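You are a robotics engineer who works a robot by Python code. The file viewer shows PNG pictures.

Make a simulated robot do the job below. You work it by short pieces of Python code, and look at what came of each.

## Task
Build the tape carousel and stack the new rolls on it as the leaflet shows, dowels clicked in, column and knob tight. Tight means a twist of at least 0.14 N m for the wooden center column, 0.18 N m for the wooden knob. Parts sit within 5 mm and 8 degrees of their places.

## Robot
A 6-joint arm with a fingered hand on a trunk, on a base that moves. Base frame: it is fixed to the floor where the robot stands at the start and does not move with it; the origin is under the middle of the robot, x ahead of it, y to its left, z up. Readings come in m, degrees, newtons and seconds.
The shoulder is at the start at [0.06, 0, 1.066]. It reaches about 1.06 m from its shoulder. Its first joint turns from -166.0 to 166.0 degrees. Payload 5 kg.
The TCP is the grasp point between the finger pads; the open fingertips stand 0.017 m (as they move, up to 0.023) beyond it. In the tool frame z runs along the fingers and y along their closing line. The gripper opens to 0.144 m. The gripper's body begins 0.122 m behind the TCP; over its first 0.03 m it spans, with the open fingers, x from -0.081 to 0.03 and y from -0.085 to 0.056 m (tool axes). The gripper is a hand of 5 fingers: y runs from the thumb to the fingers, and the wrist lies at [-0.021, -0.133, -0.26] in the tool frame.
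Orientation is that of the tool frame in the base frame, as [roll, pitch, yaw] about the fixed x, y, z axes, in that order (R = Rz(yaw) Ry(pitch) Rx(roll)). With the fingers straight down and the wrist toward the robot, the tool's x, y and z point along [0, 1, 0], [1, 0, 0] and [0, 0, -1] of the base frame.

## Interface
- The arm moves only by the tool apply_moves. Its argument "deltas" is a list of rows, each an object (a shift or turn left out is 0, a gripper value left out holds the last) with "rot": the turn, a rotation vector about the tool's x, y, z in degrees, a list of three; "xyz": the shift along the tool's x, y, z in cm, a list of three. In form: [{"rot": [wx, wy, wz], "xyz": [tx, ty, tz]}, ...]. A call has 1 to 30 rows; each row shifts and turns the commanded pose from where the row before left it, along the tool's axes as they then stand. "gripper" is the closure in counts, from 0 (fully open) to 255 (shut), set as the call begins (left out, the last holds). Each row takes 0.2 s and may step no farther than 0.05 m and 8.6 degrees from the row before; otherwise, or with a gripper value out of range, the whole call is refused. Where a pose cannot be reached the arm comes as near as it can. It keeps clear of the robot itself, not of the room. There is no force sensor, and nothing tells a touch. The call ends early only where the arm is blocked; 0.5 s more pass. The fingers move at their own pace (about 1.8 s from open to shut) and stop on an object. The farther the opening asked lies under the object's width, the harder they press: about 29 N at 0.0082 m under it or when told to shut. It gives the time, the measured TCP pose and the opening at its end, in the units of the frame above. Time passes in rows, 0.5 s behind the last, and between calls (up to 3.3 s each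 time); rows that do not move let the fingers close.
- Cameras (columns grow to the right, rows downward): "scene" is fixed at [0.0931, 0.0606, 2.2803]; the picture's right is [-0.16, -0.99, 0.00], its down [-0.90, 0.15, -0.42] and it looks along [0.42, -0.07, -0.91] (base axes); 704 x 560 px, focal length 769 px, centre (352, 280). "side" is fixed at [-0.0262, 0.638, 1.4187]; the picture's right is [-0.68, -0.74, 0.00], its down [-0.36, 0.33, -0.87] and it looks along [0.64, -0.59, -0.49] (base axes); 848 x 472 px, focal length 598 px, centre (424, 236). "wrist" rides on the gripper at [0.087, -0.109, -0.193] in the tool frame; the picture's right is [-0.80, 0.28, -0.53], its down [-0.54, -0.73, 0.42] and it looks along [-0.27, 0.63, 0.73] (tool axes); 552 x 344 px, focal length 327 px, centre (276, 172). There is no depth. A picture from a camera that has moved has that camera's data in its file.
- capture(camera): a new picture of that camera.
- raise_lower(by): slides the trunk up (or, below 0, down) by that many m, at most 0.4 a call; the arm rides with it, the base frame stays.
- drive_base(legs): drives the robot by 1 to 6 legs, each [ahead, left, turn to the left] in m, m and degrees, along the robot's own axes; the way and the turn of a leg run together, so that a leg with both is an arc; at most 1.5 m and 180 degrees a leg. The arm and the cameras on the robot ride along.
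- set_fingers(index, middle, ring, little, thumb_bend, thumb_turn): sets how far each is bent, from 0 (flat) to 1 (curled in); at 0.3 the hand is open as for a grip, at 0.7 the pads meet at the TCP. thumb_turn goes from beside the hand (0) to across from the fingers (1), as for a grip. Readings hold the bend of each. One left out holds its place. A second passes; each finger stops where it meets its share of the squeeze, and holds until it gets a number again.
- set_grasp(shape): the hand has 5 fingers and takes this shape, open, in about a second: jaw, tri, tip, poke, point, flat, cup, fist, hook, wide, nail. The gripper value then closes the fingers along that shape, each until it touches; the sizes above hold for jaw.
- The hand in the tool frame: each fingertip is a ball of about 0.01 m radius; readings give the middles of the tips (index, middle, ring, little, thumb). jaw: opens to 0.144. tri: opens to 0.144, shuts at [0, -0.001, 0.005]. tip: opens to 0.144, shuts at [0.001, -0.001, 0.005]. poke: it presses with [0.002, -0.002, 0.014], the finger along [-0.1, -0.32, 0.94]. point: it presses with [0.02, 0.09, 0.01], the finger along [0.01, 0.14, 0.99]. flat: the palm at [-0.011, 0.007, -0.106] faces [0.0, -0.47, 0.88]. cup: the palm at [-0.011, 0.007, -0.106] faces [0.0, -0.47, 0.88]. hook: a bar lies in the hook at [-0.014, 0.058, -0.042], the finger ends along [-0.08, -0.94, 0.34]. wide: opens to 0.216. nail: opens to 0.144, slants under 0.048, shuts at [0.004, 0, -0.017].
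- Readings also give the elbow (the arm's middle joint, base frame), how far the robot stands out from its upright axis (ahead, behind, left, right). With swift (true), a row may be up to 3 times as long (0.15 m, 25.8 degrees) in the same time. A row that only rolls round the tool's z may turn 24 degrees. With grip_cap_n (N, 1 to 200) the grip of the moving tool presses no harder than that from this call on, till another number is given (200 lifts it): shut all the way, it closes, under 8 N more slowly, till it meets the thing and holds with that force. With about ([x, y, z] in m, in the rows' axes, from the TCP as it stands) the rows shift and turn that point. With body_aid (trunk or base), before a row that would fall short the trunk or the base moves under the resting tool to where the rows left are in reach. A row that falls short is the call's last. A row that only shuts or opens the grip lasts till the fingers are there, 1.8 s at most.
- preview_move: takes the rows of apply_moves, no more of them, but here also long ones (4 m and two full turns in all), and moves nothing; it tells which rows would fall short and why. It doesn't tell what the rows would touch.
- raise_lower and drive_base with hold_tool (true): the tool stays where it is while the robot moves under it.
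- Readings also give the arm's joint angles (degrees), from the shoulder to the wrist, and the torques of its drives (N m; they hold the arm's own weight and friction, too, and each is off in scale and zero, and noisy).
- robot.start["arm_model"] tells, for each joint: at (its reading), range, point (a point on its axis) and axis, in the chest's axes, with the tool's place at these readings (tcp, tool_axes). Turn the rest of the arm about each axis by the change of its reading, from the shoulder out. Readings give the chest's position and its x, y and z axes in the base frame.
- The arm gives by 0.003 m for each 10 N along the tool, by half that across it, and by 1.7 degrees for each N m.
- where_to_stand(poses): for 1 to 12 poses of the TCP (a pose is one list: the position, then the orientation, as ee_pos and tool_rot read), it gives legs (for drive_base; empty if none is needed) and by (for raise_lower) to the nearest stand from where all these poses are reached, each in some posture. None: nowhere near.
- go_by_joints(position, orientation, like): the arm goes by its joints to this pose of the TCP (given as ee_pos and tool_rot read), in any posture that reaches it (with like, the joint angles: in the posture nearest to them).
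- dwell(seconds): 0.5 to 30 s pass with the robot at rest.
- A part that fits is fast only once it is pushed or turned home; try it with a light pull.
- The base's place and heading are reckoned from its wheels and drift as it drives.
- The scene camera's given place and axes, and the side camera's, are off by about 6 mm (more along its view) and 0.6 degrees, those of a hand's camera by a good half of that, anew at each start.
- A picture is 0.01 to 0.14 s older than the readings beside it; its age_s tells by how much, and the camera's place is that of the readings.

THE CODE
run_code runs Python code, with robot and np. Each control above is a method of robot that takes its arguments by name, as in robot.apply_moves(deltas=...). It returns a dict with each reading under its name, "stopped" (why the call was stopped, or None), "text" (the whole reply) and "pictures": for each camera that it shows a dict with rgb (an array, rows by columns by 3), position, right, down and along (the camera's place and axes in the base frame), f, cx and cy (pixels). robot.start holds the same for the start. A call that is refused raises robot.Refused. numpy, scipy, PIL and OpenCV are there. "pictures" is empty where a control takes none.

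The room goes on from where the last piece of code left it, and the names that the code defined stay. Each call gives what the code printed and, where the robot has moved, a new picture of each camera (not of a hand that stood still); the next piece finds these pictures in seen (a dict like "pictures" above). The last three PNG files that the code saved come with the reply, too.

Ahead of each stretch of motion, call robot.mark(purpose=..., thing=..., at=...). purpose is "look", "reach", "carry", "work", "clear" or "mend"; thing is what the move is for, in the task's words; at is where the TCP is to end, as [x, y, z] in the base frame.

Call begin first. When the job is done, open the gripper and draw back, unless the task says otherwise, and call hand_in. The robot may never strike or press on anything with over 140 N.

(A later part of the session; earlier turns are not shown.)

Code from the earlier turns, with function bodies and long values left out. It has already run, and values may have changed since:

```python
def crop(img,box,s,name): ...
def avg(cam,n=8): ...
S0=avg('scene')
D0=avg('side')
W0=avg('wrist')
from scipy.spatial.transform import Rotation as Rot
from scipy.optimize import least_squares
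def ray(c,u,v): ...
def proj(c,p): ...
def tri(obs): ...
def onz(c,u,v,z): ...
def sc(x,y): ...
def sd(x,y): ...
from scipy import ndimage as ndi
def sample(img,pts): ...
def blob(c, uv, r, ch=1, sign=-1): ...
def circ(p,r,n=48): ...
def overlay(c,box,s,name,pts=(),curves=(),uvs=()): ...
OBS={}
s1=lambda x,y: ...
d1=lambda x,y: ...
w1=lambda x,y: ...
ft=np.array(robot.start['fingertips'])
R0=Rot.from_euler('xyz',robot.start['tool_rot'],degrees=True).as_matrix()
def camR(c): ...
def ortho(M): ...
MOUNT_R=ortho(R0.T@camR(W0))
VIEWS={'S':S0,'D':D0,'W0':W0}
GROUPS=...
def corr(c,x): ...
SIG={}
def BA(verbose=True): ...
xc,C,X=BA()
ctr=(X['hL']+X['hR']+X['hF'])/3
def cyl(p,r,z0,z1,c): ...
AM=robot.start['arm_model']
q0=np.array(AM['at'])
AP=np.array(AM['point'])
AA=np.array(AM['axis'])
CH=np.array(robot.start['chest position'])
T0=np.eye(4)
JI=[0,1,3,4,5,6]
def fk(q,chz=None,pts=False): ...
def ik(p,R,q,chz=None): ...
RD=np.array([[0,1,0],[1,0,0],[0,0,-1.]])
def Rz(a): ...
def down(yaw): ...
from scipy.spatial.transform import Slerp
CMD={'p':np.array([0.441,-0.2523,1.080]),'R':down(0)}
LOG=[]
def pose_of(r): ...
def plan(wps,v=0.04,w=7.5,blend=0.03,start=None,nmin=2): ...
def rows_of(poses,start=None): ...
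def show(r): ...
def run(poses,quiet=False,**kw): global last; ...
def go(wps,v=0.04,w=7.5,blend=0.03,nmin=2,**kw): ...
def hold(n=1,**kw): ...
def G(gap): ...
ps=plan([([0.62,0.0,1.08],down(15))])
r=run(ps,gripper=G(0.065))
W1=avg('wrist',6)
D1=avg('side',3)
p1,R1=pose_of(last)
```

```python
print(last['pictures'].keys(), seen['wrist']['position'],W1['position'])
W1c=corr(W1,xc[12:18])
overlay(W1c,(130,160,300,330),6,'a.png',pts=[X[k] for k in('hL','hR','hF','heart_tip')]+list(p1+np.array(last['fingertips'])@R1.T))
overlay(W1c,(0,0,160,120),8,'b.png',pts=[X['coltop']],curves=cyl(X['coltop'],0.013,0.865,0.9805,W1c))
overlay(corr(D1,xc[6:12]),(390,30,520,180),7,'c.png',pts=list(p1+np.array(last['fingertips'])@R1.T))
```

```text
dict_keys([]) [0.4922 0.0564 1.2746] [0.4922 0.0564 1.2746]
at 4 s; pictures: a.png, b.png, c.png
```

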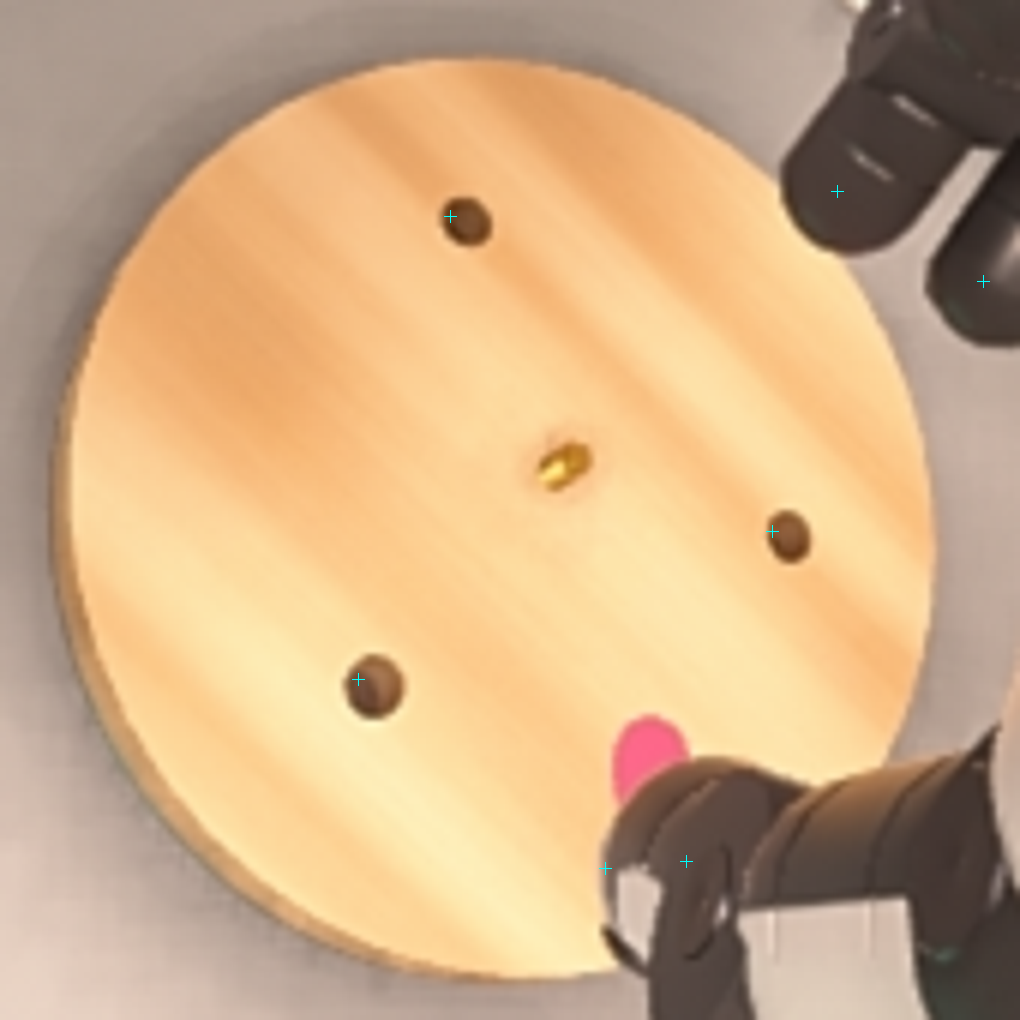

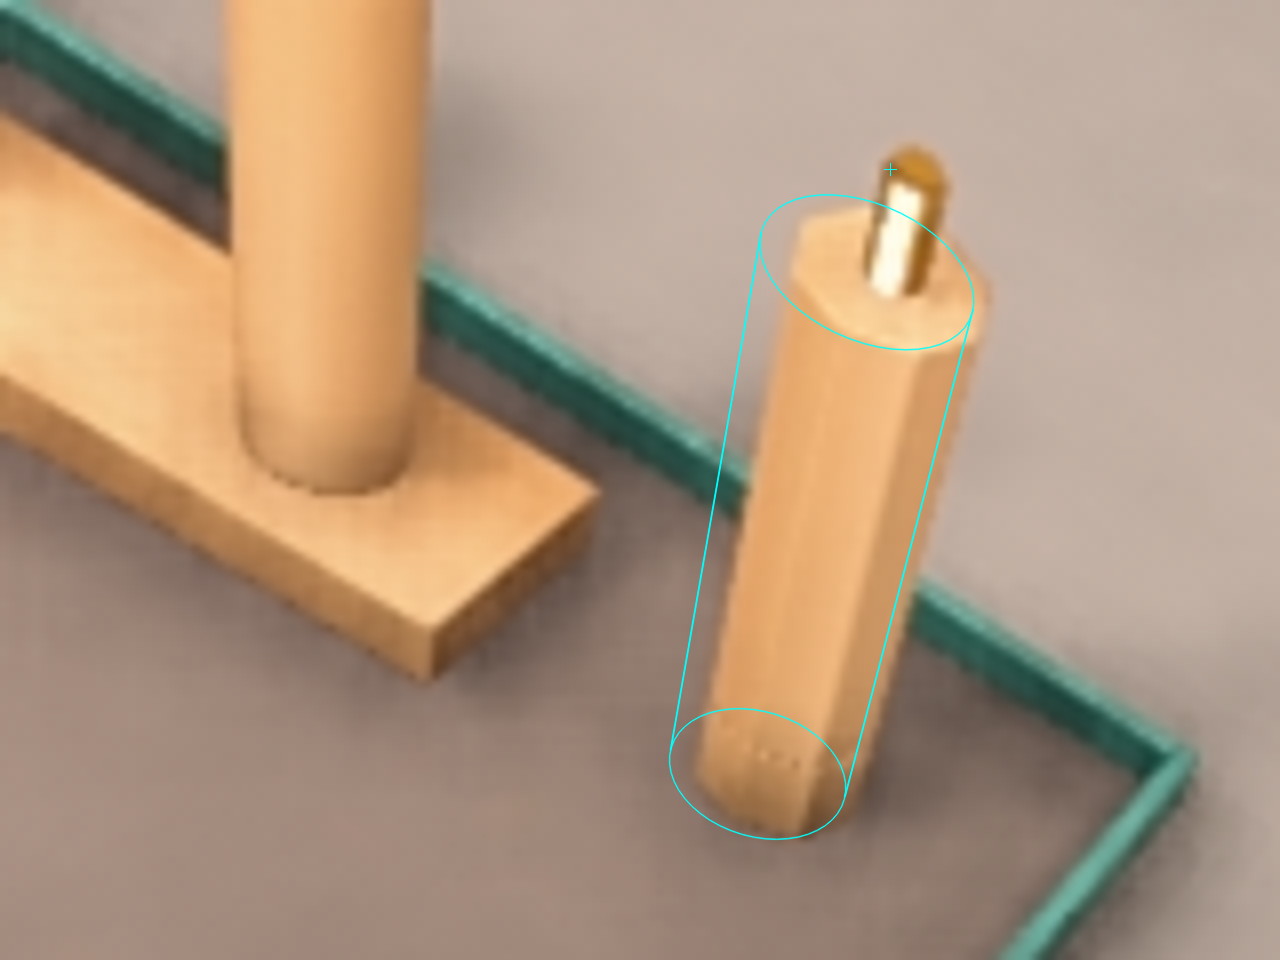

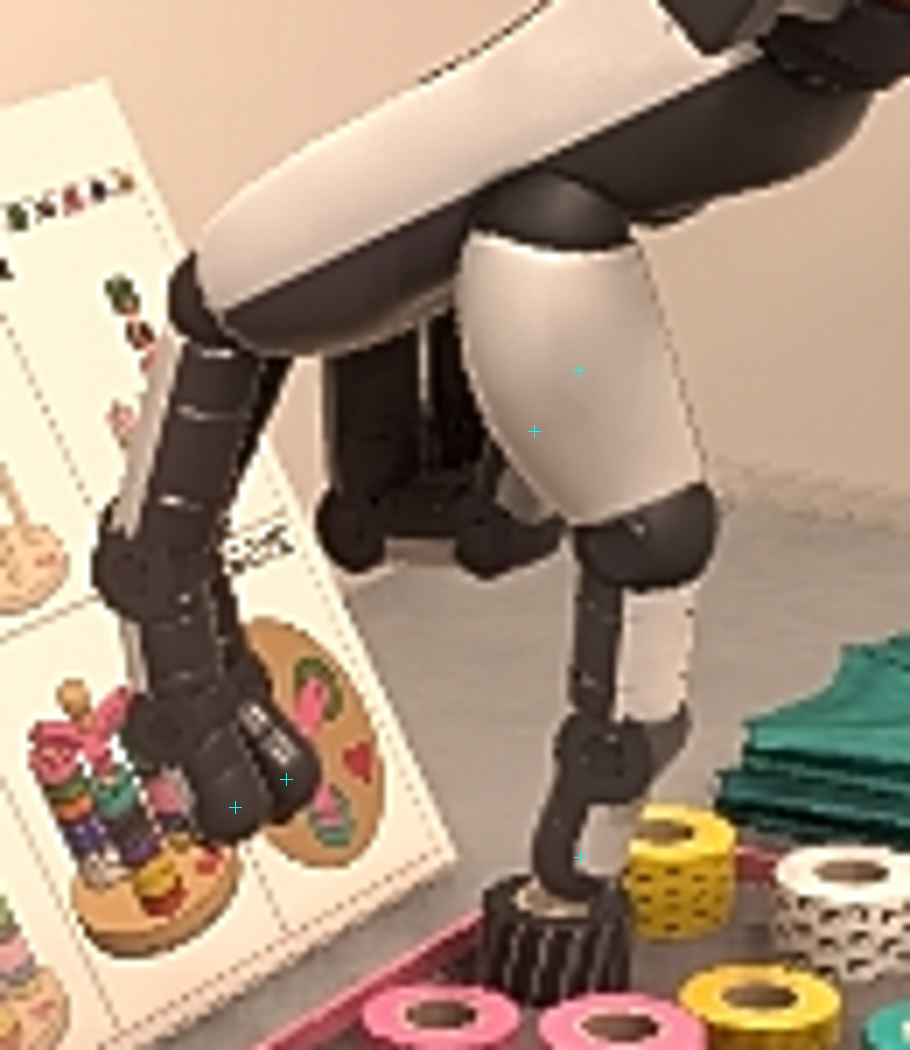

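```python
MOUNT_R=ortho((R0.T@camR(W0)+R1.T@camR(W1))/2); MOUNT_p=np.array([0.0873,-0.1093,-0.193])
def meanR(Rs,w): return ortho(sum(a*b for a,b in zip(Rs,w)))
def toolpose(W,rd,cmd):
    # best guess of the tool pose from the reading, the camera's given place and the command
    p,R=pose_of(rd);Rc=ortho(camR(W))@MOUNT_R.T;Rm=meanR([R,Rc,cmd[1]],[.45,.45,.1]);pc=W['position']-Rc@MOUNT_p
    return 0.4*p+0.3*pc+0.3*cmd[0],Rm
def wcam(W,T,m):
    p,R=T;Rm=MOUNT_R@Rot.from_rotvec(m[3:6]).as_matrix();d=dict(W);d['position']=p+R@(MOUNT_p+m[:3]);d['right'],d['down'],d['along']=(R@Rm).T;return d
def dT(T,x): return T[0]+x[:3],Rot.from_rotvec(x[3:6]).as_matrix()@T[1]
TP={'W0':toolpose(W0,robot.start,(np.array([0.441,-0.2523,1.080]),down(0))),'W1':toolpose(W1,last,(CMD['p'],CMD['R']))}
VIEWS['W1']=W1
f1=np.array(last['fingertips'])
# (camera, tool pose name, tool point, uv, sigma)
KN=[('D','W0',ft[4],(560+708/6,915/6),1.0),('D','W0',ft[0],(560+162/6,772/6),1.0),('D','W0',ft[1],(560+212/6,758/6),1.0),('D','W0',ft[2],(560+258/6,722/6),1.0),('S','W0',ft[4],(460+310/6,280+843/6),1.0),
('W0','W0',ft[0],(200+442/5,100+288/5),1.2),('W0','W0',ft[1],(200+552/5,100+367/5),1.2),('W0','W0',ft[2],(200+672/5,100+420/5),1.2),
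('W1','W1',f1[0],(130+848/6,160+190/6),1.0),('W1','W1',f1[1],(130+993/6,160+283/6),1.0),('D','W1',f1[0],(390+231/7,30+804/7),0.8),('D','W1',f1[1],(390+281/7,30+779/7),0.8),('D','W1',f1[4],(390+577/7,30+859/7),0.8)]
for k,uv in {'hL':(130+467/6,160+221/6),'hR':(130+789/6,160+536/6),'hF':(130+374/6,160+686/6)}.items(): OBS[k].append(('W1',blob(W1,uv,7)))
OBS['coltop']=[('S',sc(692,101)),('D',(230+583/11,205+103/11)),('W1',(913/8,167/8))]
OBS['rackC']=[('S',sc(661,324)),('D',sd(648,388)),('W1',(430/8,625/8))];OBS['rackB']=[('S',sc(624,236)),('D',(230+375/11,205+935/11)),('W1',(600/8,490/8))]
OBS['rackC']=[('S',sc(661,324)),('D',(230+566/11,205+1018/11)),('W1',(430/8,625/8))];del OBS['rackB']
SIG['rackC']=0.6
from scipy.sparse import lil_matrix
def BA(verbose=True,only=None):
    global xc,C,X,TF
    names=list(OBS); wv=list(TP)
    X0=[X[n] if n in X else tri([(VIEWS[v],uv) for v,uv in OBS[n]])[0] for n in names]
    nc=18+6*len(wv)
    def cams(x):
        C={'S':corr(S0,x[:6]),'D':corr(D0,x[6:12])};T={}
        for i,v in enumerate(wv):
            T[v]=dT(TP[v],x[18+6*i:24+6*i]);C[v]=wcam(VIEWS[v],T[v],x[12:18])
        return C,T
    idx={v:[(j,uv,SIG.get(n,0.3)) for j,n in enumerate(names) for vv,uv in OBS[n] if vv==v] for v in ['S','D']+wv}
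    idx={v:(np.array([a[0] for a in l]),np.array([a[1] for a in l]),np.array([a[2] for a in l])) for v,l in idx.items() if l}
    GI=[[names.index(n) for n in g if n in names] for g in GROUPS]
    def res(x):
        C,T=cams(x);X=x[nc:].reshape(-1,3);r=[]
        for v,(j,uv,s) in idx.items(): r.append(((proj(C[v],X[j])-uv)/s[:,None]).ravel())
        for v,t,p,uv,s in KN: r.append((proj(C[v],T[t][0]+T[t][1]@p)-uv)/s)
        for g in GI: z=X[g,2]; r.append((z-z.mean())/0.0004)
        s=np.array([.005,.005,.008]+[np.radians(.5)]*3)
        r+=[x[:6]/s,x[6:12]/s,x[12:18]/np.array([.003]*3+[np.radians(.3)]*3)]
        for i in range(len(wv)): r.append(x[18+6*i:24+6*i]/np.array([.0007]*3+[np.radians(.12)]*3))
        return np.concatenate(r)
    o=least_squares(res,np.concatenate([np.zeros(nc),np.ravel(X0)]),loss='soft_l1',f_scale=2,x_scale=0.001)
    x=o.x;C,TF=cams(x);X=dict(zip(names,x[nc:].reshape(-1,3)));xc=x
    sdv=np.sqrt(np.diag(np.linalg.inv(o.jac.T@o.jac)))
    if verbose:
        for i,n in enumerate(['S','D','M']+wv): print(n,np.round(x[6*i:6*i+3]*1000,1),np.round(np.degrees(x[6*i+3:6*i+6]),2))
        for j,n in enumerate(names):
            if only is None or n in only: print(n,np.round(X[n],4),np.round(sdv[nc+3*j:nc+3*j+3]*1000,1),' '.join(f'{v}:{np.round(proj(C[v],X[n])-uv,1)}' for v,uv in OBS[n]))
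        for v,t,p,uv,s in KN: print(v,t,np.round(proj(C[v],TF[t][0]+TF[t][1]@p)-uv,1),end=' ')
BA(only=['hL','hR','hF','coltop','d1top','d2top','d3top','rackC','orange','white'])
def octa(p,r,az,z):
    a=np.radians(az+22.5+45*np.arange(8));return np.stack([p[0]+r/np.cos(np.pi/8)*np.cos(a),p[1]+r/np.cos(np.pi/8)*np.sin(a),z+0*a],-1)
def colmodel(p,az,z0,z1,r=0.012):
    a=octa(p,r,az,z0);b=octa(p,r,az,z1);return [a,b]+[[i,j] for i,j in zip(a,b)]
overlay(C['W1'],(80,10,135,110),12,'b.png',curves=colmodel(X['coltop'],38.5,X['coltop'][2]-0.134,X['coltop'][2]-0.019)[:2])
```

```text
S [ 1.9 -0.1 12.9] [-0.27  0.65 -0.05]
D [-1.6  1.9 -3.2] [ 0.1  -0.33  0.16]
M [-0.4  2.2  1.8] [-0.15 -0.07  0.04]
W0 [-0.  -0.4 -0. ] [-0.03 -0.01 -0.09]
W1 [0.  0.4 0.1] [0.03 0.02 0.05]
d1top [0.6666 0.4551 1.0057] [2.2 2.  1.6] S:[-0.7 -0.4] D:[0.5 0.2]
d2top [0.6864 0.388  1.0057] [2.1 1.9 1.6] S:[-0.4 -0.2] D:[0.3 0. ]
d3top [0.7061 0.3214 1.0057] [2.1 1.7 1.6] S:[-0.3 -0.3] D:[0.3 0.2]
coltop [0.7284 0.2493 1.0011] [1.8 1.5 1.6] S:[0.1 0.2] D:[-0.  0.] W1:[ 0.1 -0.1]
hL [0.7286 0.0523 0.8822] [1.5 1.1 1.5] S:[-0.1 -0. ] D:[0.  0.1] W0:[ 0. -0.] W1:[0.  0.1]
hR [ 0.7288 -0.0518  0.8821] [1.5 1.1 1.4] S:[0.1 0. ] D:[ 0.  -0.1] W0:[ 0.1 -0.1] W1:[-0.1 -0. ]
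hF [ 0.6389 -0.0001  0.8822] [1.3 1.  1.4] S:[ 0.1 -0. ] D:[ 0.1 -0. ] W0:[-0.   0.1] W1:[-0.  -0.2]
white [ 0.8267 -0.4181  0.8941] [2.1 1.9 1.6] S:[-0. -0.] D:[ 0. -0.]
orange [ 0.6316 -0.232   0.8796] [1.3 1.2 1.5] S:[0.  0.1] D:[-0.2 -0.1] W0:[0.  0.1]
rackC [0.697  0.2873 0.88  ] [1.9 1.6 1.9] S:[-0.4 -0.6] D:[-0.1 -0.2] W1:[-0.3  0.6]
D W0 [ 1.7 -0.9] D W0 [0.5 0.5] D W0 [-0.2  0.1] D W0 [-0.5 -0.2] S W0 [-0.7 -0.8] W0 W0 [-0.   0.3] W0 W0 [-0.5 -0. ] W0 W0 [ 0.3 -0.2] W1 W1 [0.2 0.2] W1 W1 [ 0.3 -0.2] D W1 [-0.2  0.7] D W1 [-0.1  0.3] D W1 [-0.1  0.1]
at 4 s; pictures: b.png
```

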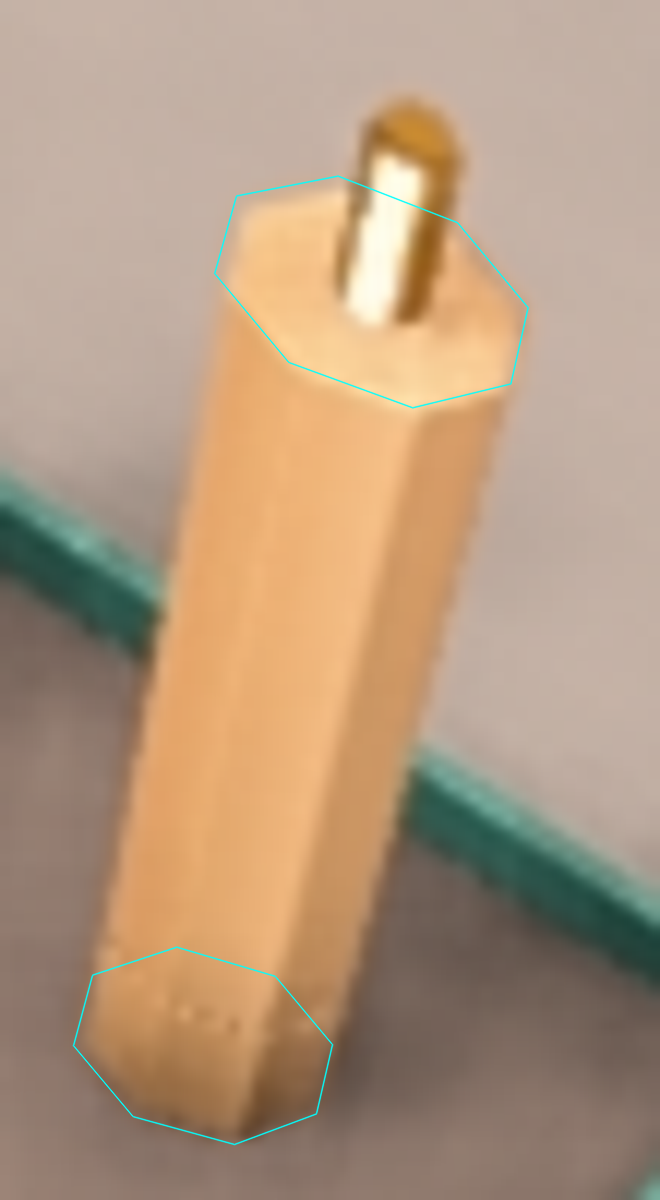

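```python
colp=X['coltop'].copy()
ps=plan([([colp[0],colp[1],1.065],down(38.5)),([colp[0],colp[1],0.9655],None)],blend=0.025)
print(len(ps),robot.preview_move(deltas=rows_of(ps))['text'])
r=run(ps,gripper=G(0.055))
def snap(name,n=4):
    W=avg('wrist',n);T=toolpose(W,last,(CMD['p'],CMD['R']));Wc=wcam(W,T,xc[12:18]);D=corr(avg('side',2),xc[6:12]);S=corr(avg('scene',2),xc[:6])
    SN[name]=dict(W=W,T=T,Wc=Wc,D=D,S=S,rd={k:v for k,v in last.items() if k!='pictures'},cmd=(CMD['p'].copy(),CMD['R'].copy()));return SN[name]
SN={}
s=snap('W2');tp=s['T'][0]+np.array(last['fingertips'])@s['T'][1].T;print(last['fingertips'])
def boxat(c,p,hw,hh=None):
    u,v=proj(c,np.array(p));hh=hh or hw;return (int(u-hw),int(v-hh),int(u+hw),int(v+hh))
overlay(s['Wc'],boxat(s['Wc'],colp-[0,0,.06],90),6,'a.png',pts=list(tp)+[colp],curves=colmodel(colp,38.5,0.8657,0.9807)[:2])
overlay(s['D'],boxat(s['D'],colp-[0,0,.03],70),7,'b.png',pts=list(tp)+[colp])
```

```text
11 every row is in reach
fingertips at the last pose, as now bent (base frame): [[0.754, 0.285, 0.959], [0.77, 0.266, 0.959], [0.742, 0.215, 1.043], [0.752, 0.201, 1.053], [0.694, 0.222, 0.96]]
t 7.3 pos [0.7292 0.2485 0.9679] err mm [ 0.8 -0.8  2.4] rot err [ 0.14 -0.02 -0.1 ] gap 0.0558 stopped None q [-14.4, 28.4, 0.0, 85.5, 15.7, 39.6, -51.6] tq [1.76, -28.25, 1.4, -16.67, 1.23, -1.01, 0.33]
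[[0.0125, 0.0372, 0.0063], [-0.0127, 0.0373, 0.0052], [-0.0351, -0.0097, -0.0785], [-0.0529, -0.0107, -0.0869], [0.0003, -0.0391, 0.0039]]
at 7 s; pictures: scene, wrist, side, a.png, b.png
```

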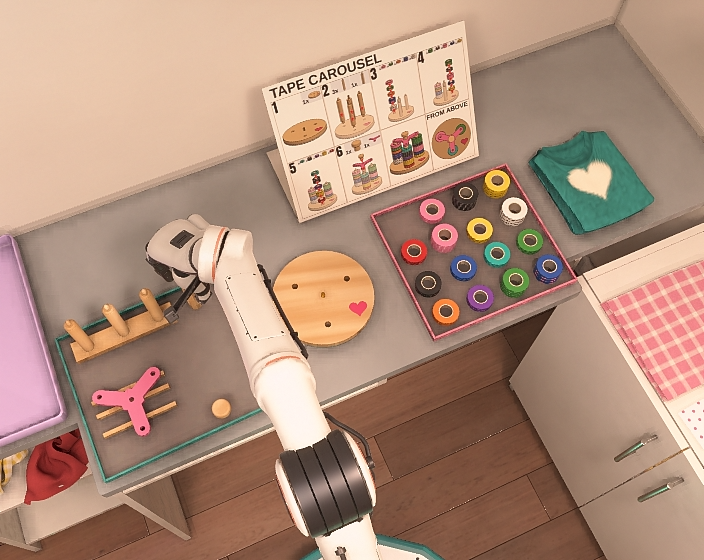

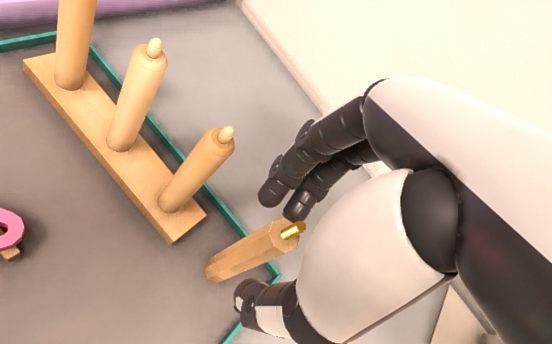

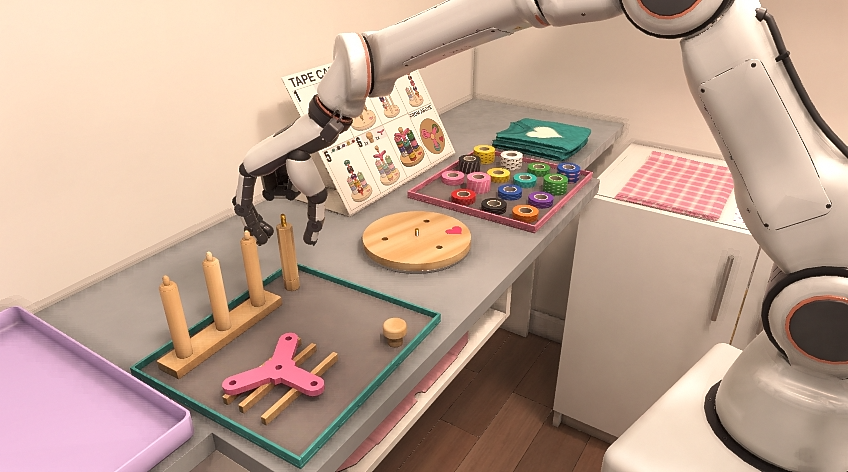

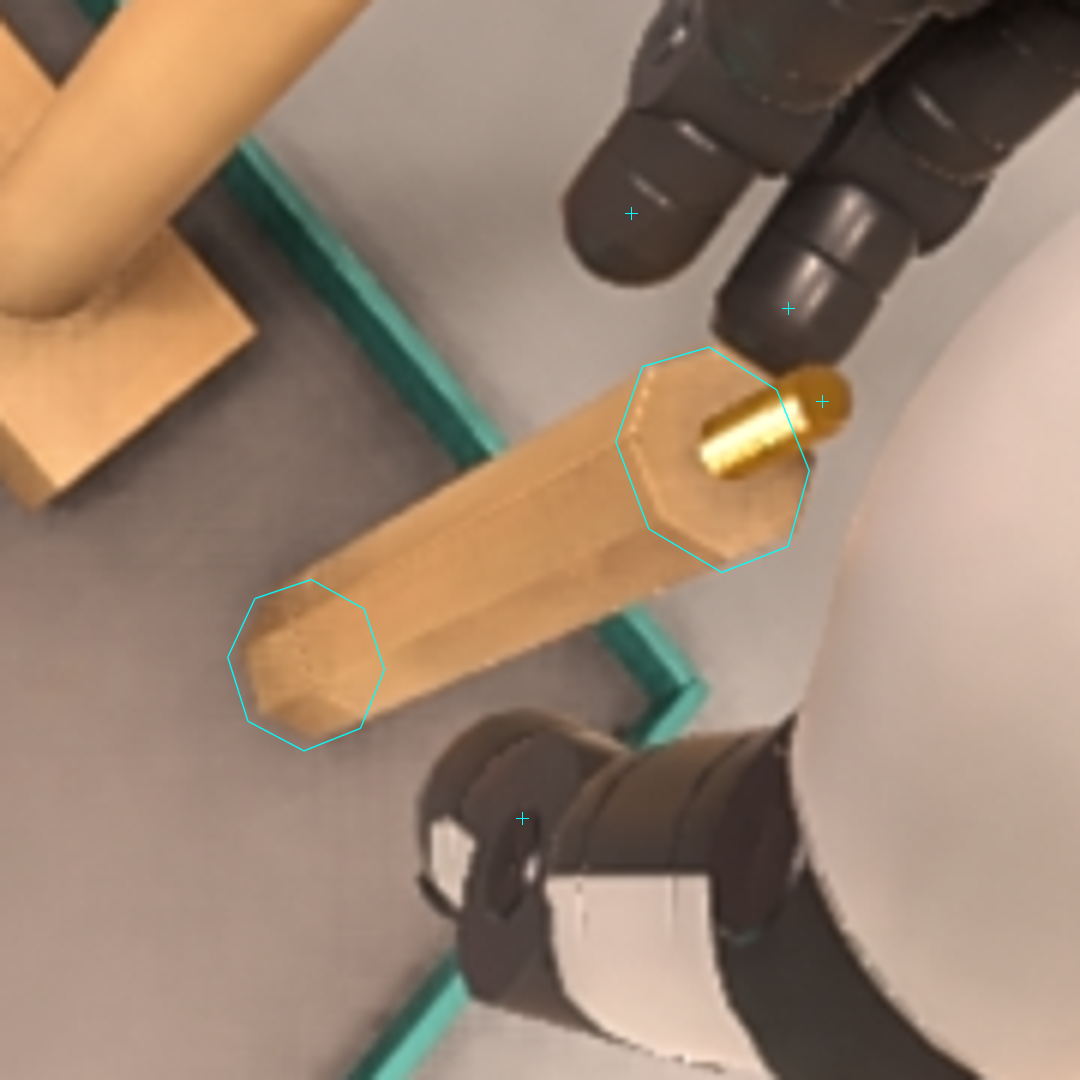

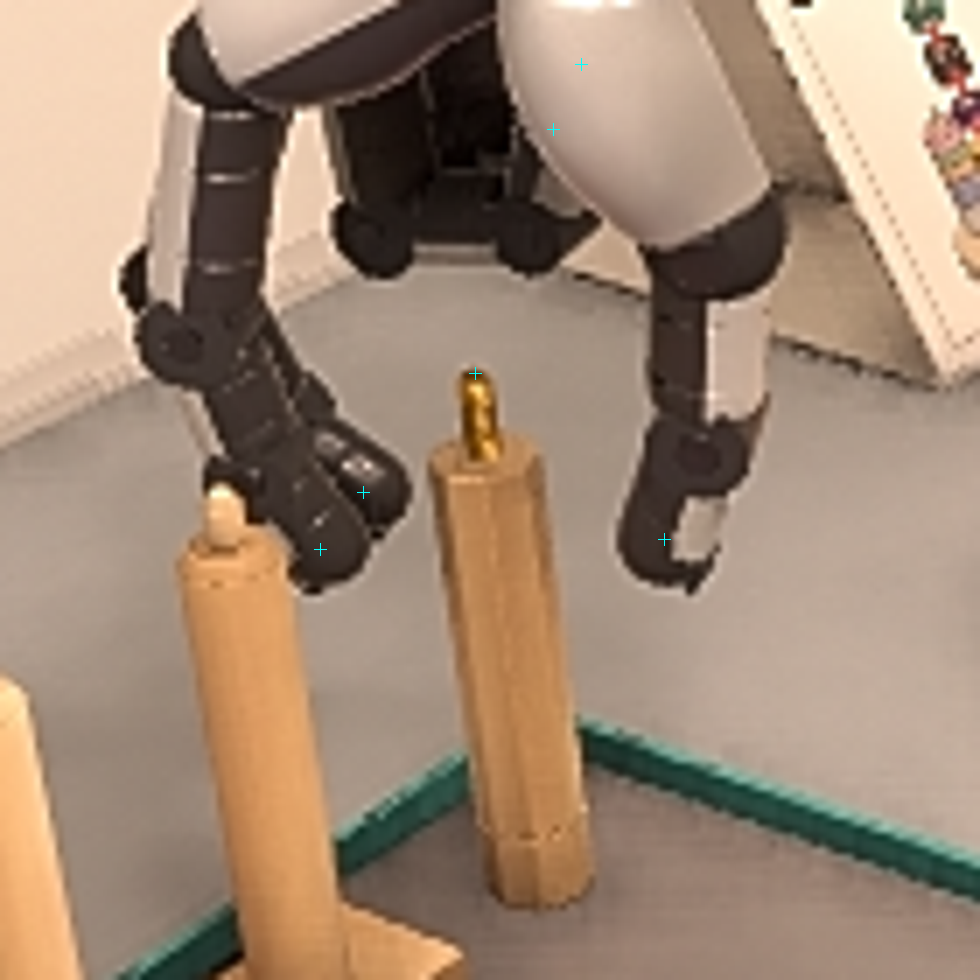

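```python
def addview(name):
    VIEWS[name]=SN[name]['W'];TP[name]=SN[name]['T']
def uvb(c,p,hw,s,x,y,hh=None):
    b=boxat(c,p,hw,hh);return (b[0]+x/s,b[1]+y/s)
addview('W2');f2=np.array(last['fingertips'])
a=lambda x,y:uvb(s['Wc'],colp-[0,0,.06],90,6,x,y); b=lambda x,y:uvb(s['D'],colp-[0,0,.03],70,7,x,y)
OBS['coltop'].append(('W2',a(822,401)));OBS['rackC'].append(('W2',a(53,496)))
KN+=[('W2','W2',f2[0],a(633,214),1.0),('W2','W2',f2[1],a(787,306),1.2),('D','W2',f2[0],b(322,546),0.8),('D','W2',f2[1],b(367,492),0.8),('D','W2',f2[4],b(664,539),0.8)]
r=hold(1,gripper=255,grip_cap_n=20);print(r['fingertips'],r['bend'])
s=snap('W3');tp=s['T'][0]+np.array(last['fingertips'])@s['T'][1].T
overlay(s['Wc'],boxat(s['Wc'],colp-[0,0,.06],90),6,'a.png',pts=list(tp)+[colp],curves=colmodel(colp,38.5,0.8657,0.9807)[:2])
overlay(s['D'],boxat(s['D'],colp-[0,0,.03],70),7,'b.png',pts=list(tp)+[colp])
crop(SN['W2']['W']['rgb'],(100,20,260,220),6,'c.png')
```

```text
t 9.8 pos [0.7293 0.2487 0.9675] err mm [ 0.9 -0.6  2. ] rot err [ 0.14 -0.02 -0.1 ] gap 0.0172 stopped None q [-14.4, 28.4, 0.0, 85.5, 15.7, 39.6, -51.7] tq [1.57, -28.18, 1.35, -16.69, 1.25, -1.19, 0.28]
[[0.0113, 0.0151, 0.0065], [-0.0128, 0.017, 0.0061], [-0.0352, -0.0092, -0.085], [-0.051, -0.0102, -0.0941], [0.0001, -0.019, 0.0025]] [0.67, 0.67, 0.98, 0.99, 0.64, 1.0]
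at 10 s; pictures: scene, wrist, side, a.png, b.png, c.png
```

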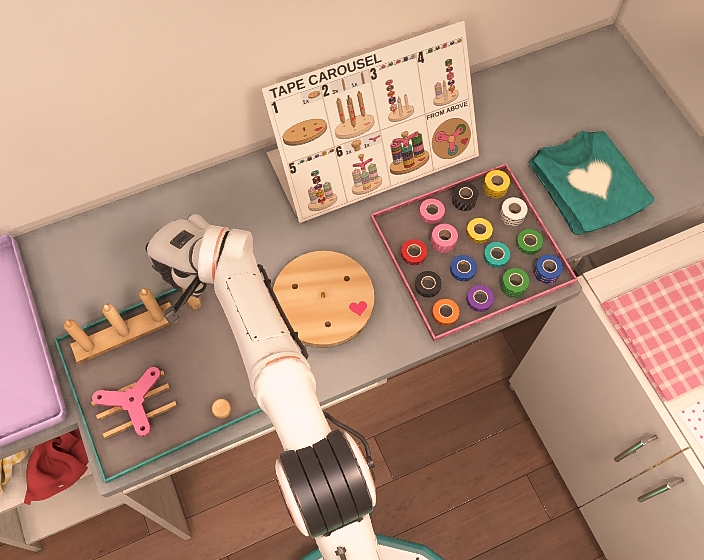

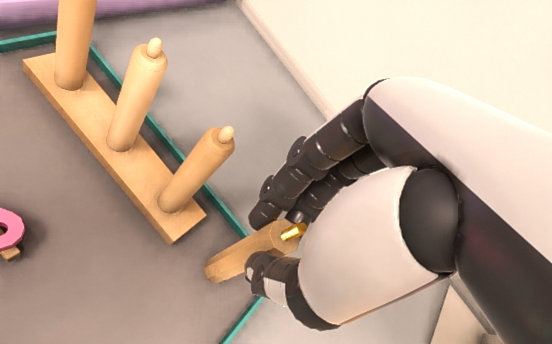

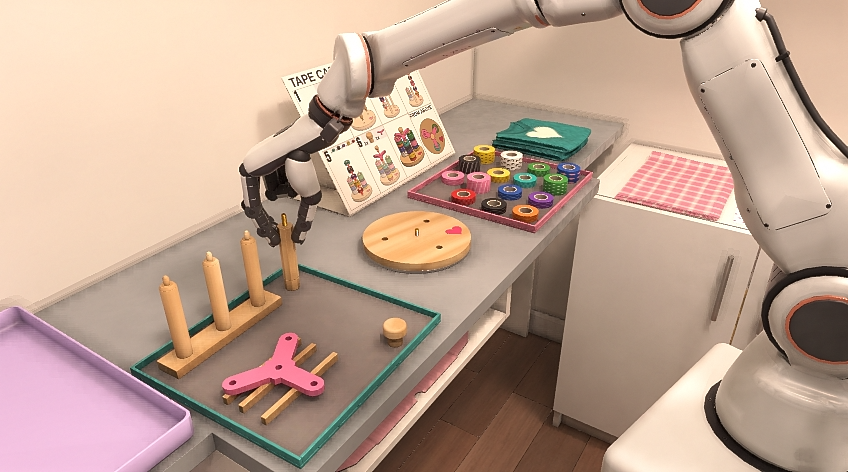

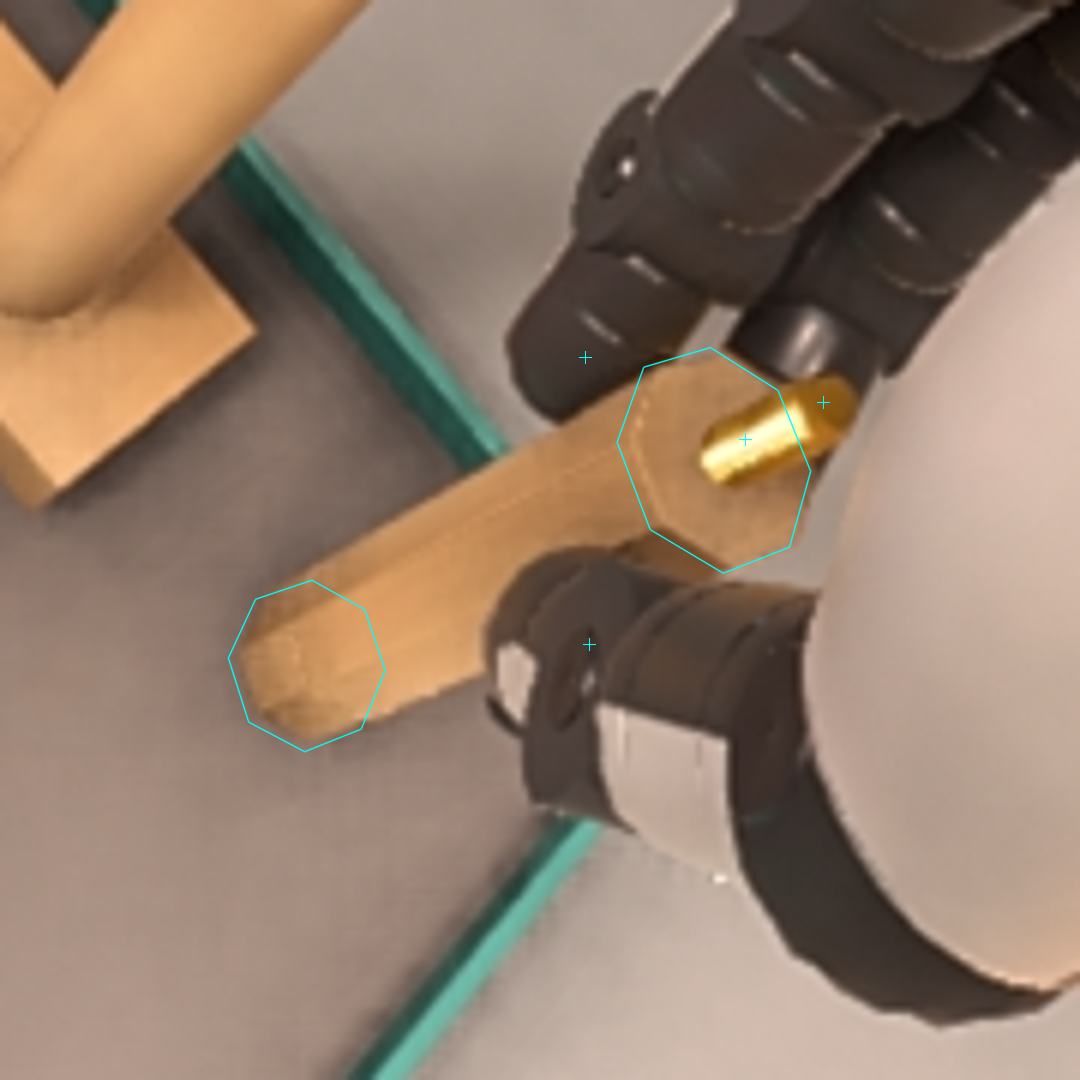

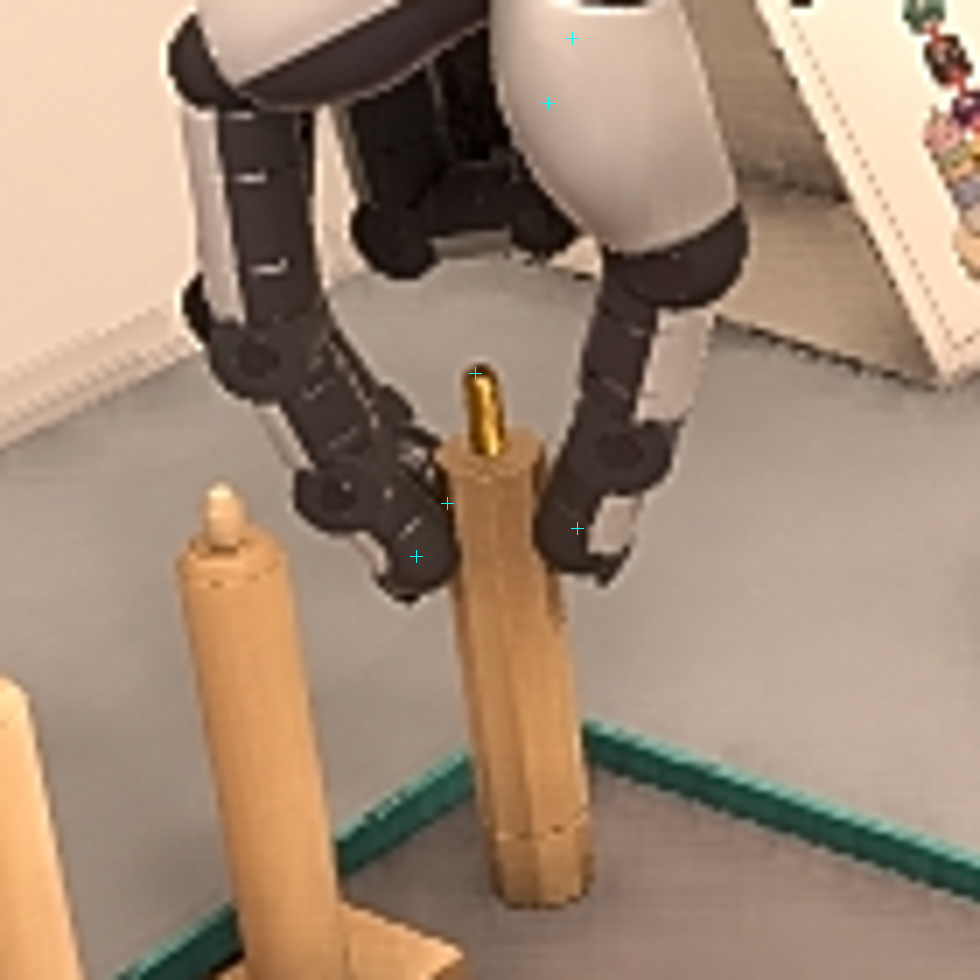

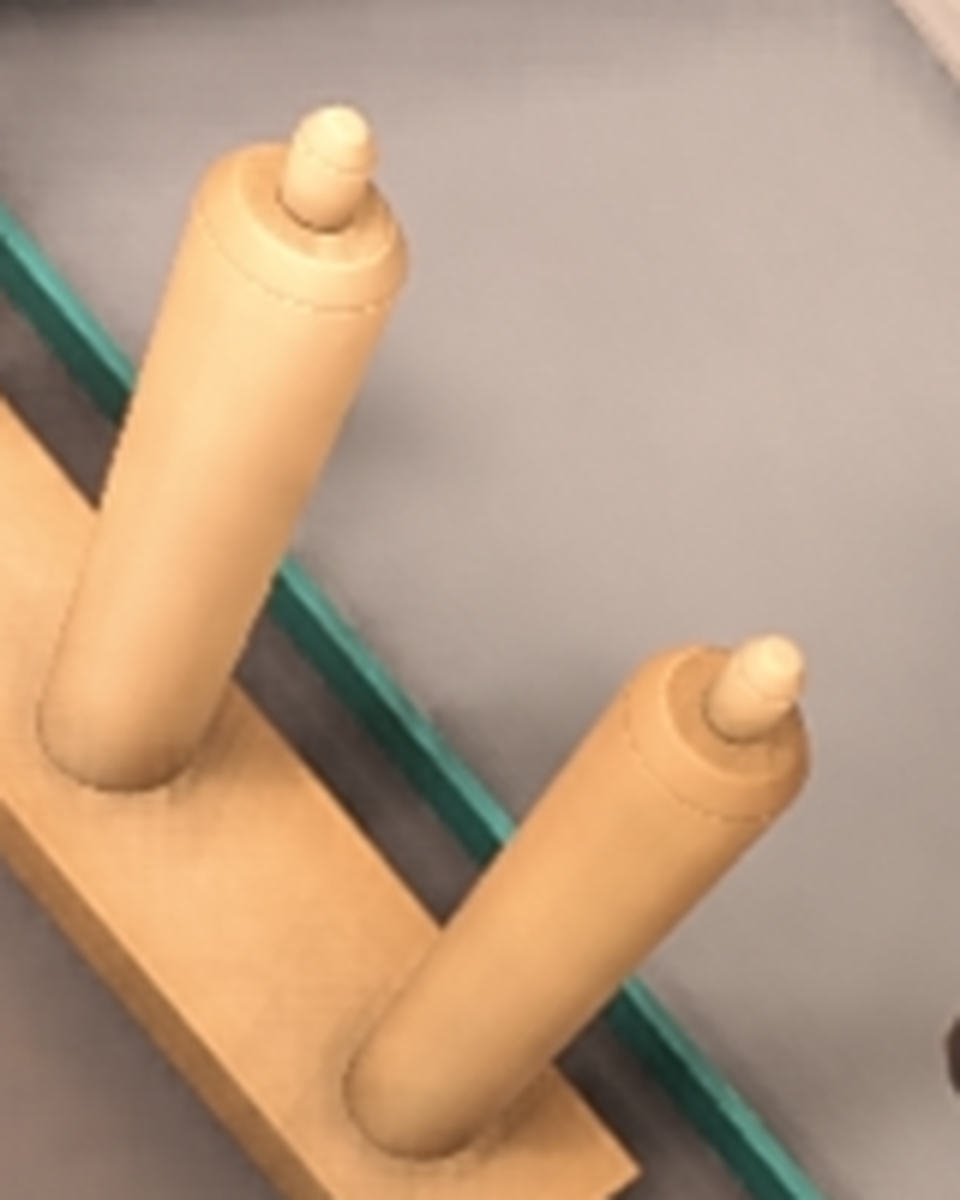

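```python
ctr=(X['hL']+X['hR']+X['hF'])/3
robot.mark(purpose='carry',thing='wooden center column',at=[float(ctr[0]),float(ctr[1]),0.995])
ps=plan([([colp[0],colp[1],1.03],down(40)),([ctr[0],ctr[1]+0.02,1.035],down(90)),([ctr[0],ctr[1],1.008],down(95))],v=0.035,blend=0.02)
print(len(ps),robot.preview_move(deltas=rows_of(ps))['text'])
r=run(ps);print(r['fingertips'])
s=snap('W4');tp=s['T'][0]+np.array(last['fingertips'])@s['T'][1].T
T=s['T'];pb=T[0]+T[1]@[0,0,0.101];pt=T[0]+T[1]@[0,0,-0.014]
HP=[X[k] for k in('hL','hR','hF')]
overlay(s['Wc'],boxat(s['Wc'],pb+[0,0,.02],100),5,'a.png',pts=list(tp)+[pb,pt,ctr]+HP)
overlay(s['D'],boxat(s['D'],pb+[0,0,.04],70),7,'b.png',pts=list(tp)+[pb,pt,ctr]+HP)
```

```text
11 every row is in reach
fingertips at the last pose, as now bent (base frame): [[0.685, 0.014, 1.002], [0.71, 0.018, 1.003], [0.734, -0.007, 1.093], [0.75, -0.006, 1.102], [0.7, -0.019, 1.005]]
t 12.7 pos [0.7006 0.0004 1.0074] err mm [ 1.8  0.3 -0.6] rot err [ 0.09  0.11 -0.2 ] gap 0.016 stopped None q [11.1, 43.7, 0.0, 55.3, -1.4, 112.7, -145.0] tq [0.98, -30.09, 1.35, -15.58, 2.43, 1.73, 0.34]
[[0.0117, 0.0146, 0.0048], [-0.0128, 0.016, 0.0043], [-0.0356, -0.0058, -0.0928], [-0.0517, -0.0077, -0.1001], [-0.0014, -0.0181, 0.0025]]
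at 13 s; pictures: scene, wrist, side, a.png, b.png
```

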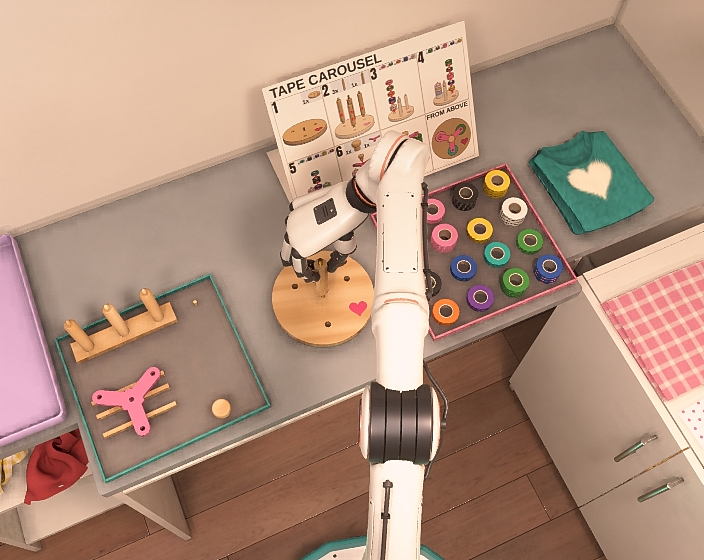

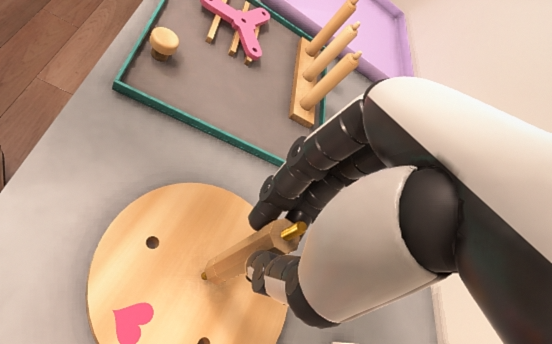

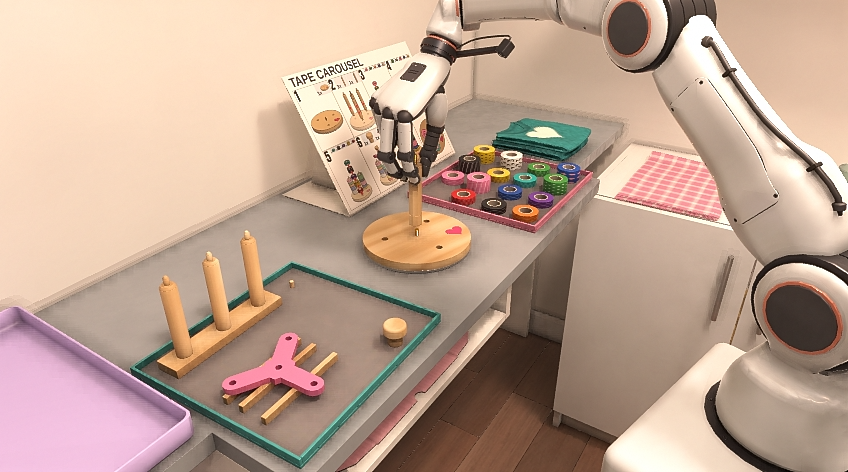

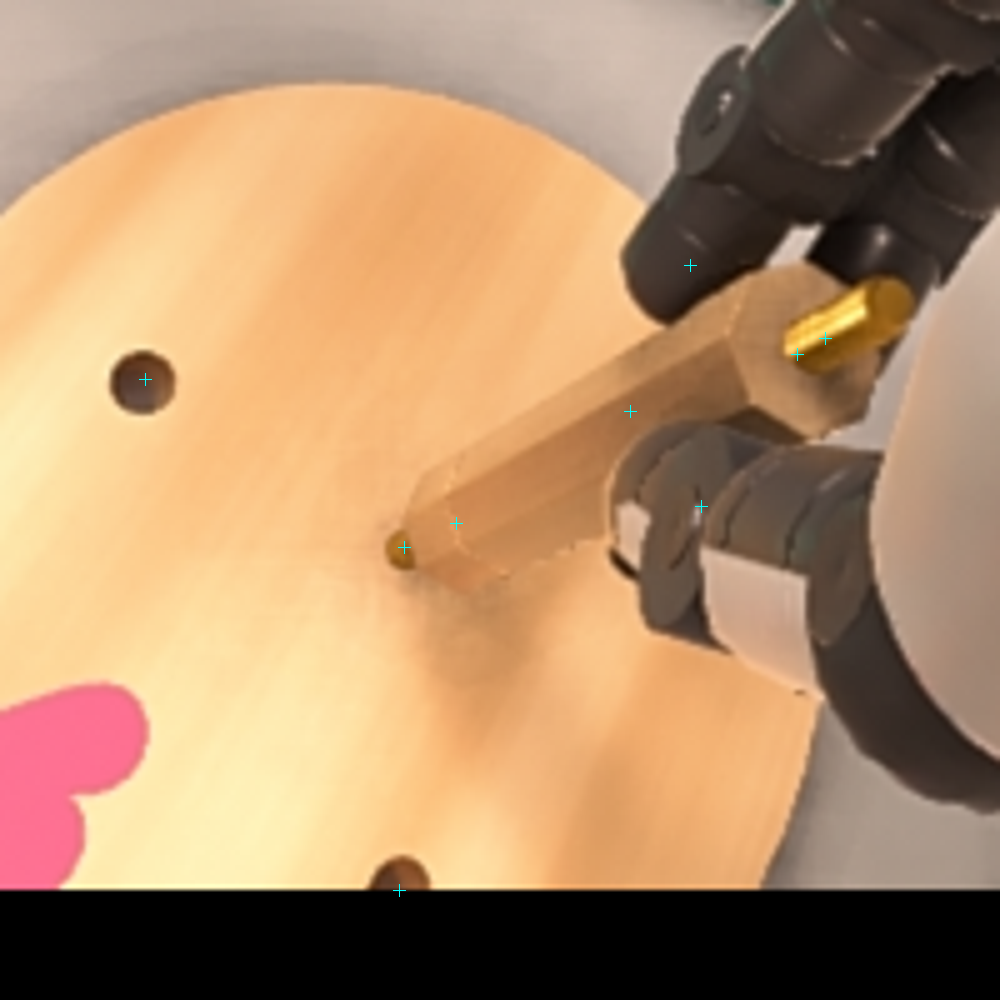

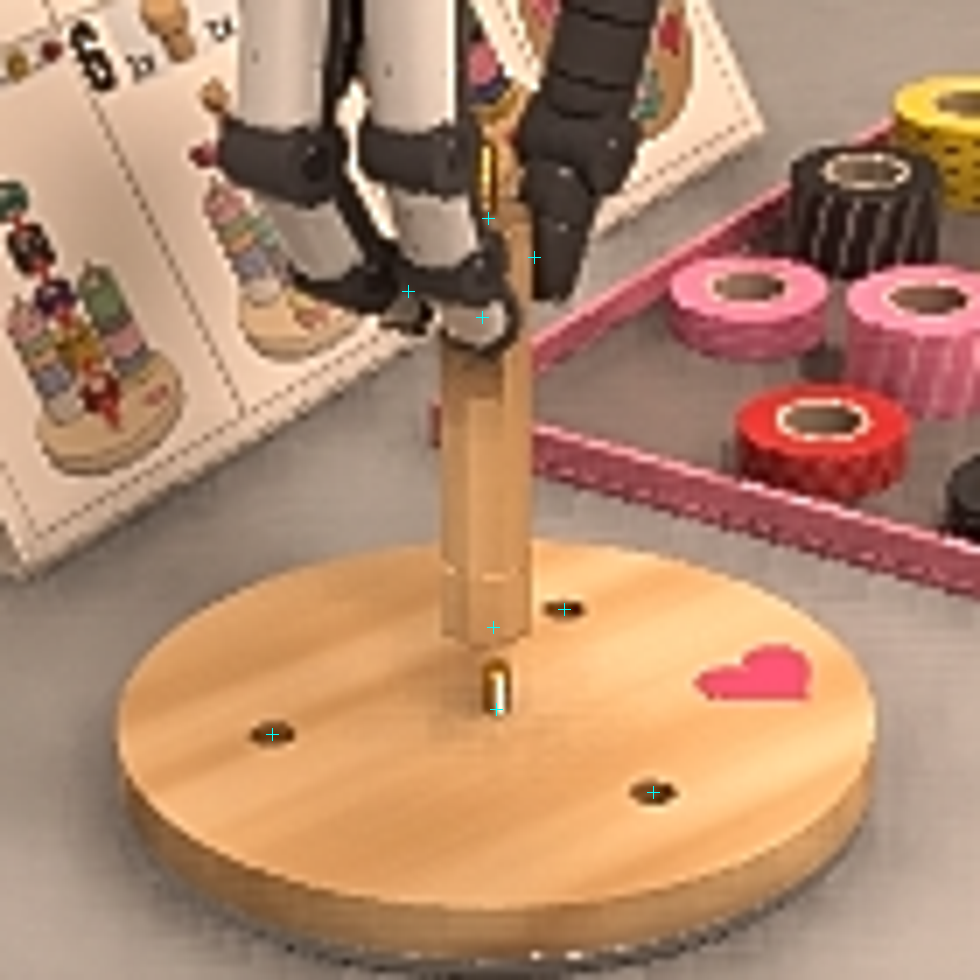

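```python
addview('W4');W=s['W']
for k in ['hF','sp_c','sp2','sp3']:
    u=proj(s['Wc'],X[k]);b=blob(W,u,8 if k=='hF' else 3.2,1 if k=='hF' else 0);print(k,u,b);OBS[k].append(('W4',b))
overlay(s['Wc'],(100,0,380,130),5,'a.png',pts=[X[k] for k in ['knob','sp_c','sp2','sp3','sp1','d1top','d2top','d3top','rackC','trayC']])
overlay(s['Wc'],(100,220,260,344),8,'b.png',pts=[X[k] for k in ['heart_tip','hF','hR']]+[ctr])
```

```text
hF [153.10767399 241.99294282] (np.float64(152.59242185326033), np.float64(242.53263766502795))
sp_c [244.58648596  18.66200159] (np.float64(243.67889530090687), np.float64(20.55688375927453))
sp2 [255.69515408  47.98618083] (np.float64(254.70848006761514), np.float64(49.818565995210584))
Traceback (most recent call last):
  File "code16", line 4, in <module>
    u=proj(s['Wc'],X[k]);b=blob(W,u,8 if k=='hF' else 3.2,1 if k=='hF' else 0);print(k,u,b);OBS[k].append(('W4',b))
                           ~~~~^^^^^^^^^^^^^^^^^^^^^^^^^^^^^^^^^^^^^^^^^^^^^^^
  File "code5", line 13, in blob
    w=np.clip(sign*(img[m]-bg),0,None); w=np.clip(w/ (0.7*w.max()),0,1); w[w<0.15]=0
                                                          ~~~~~^^
ValueError: zero-size array to reduction operation maximum which has no identity
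at 13 s; pictures: none, as the robot has not moved
```

```python
overlay(s['Wc'],(100,0,380,130),5,'a.png',pts=[X[k] for k in ['knob','sp_c','sp2','sp3','sp1','d1top','d2top','d3top','rackC','trayC']])
overlay(s['Wc'],(100,220,260,344),8,'b.png',pts=[X[k] for k in ['heart_tip','hF','hR']]+[ctr])
```

```text
at 13 s; pictures: a.png, b.png
```

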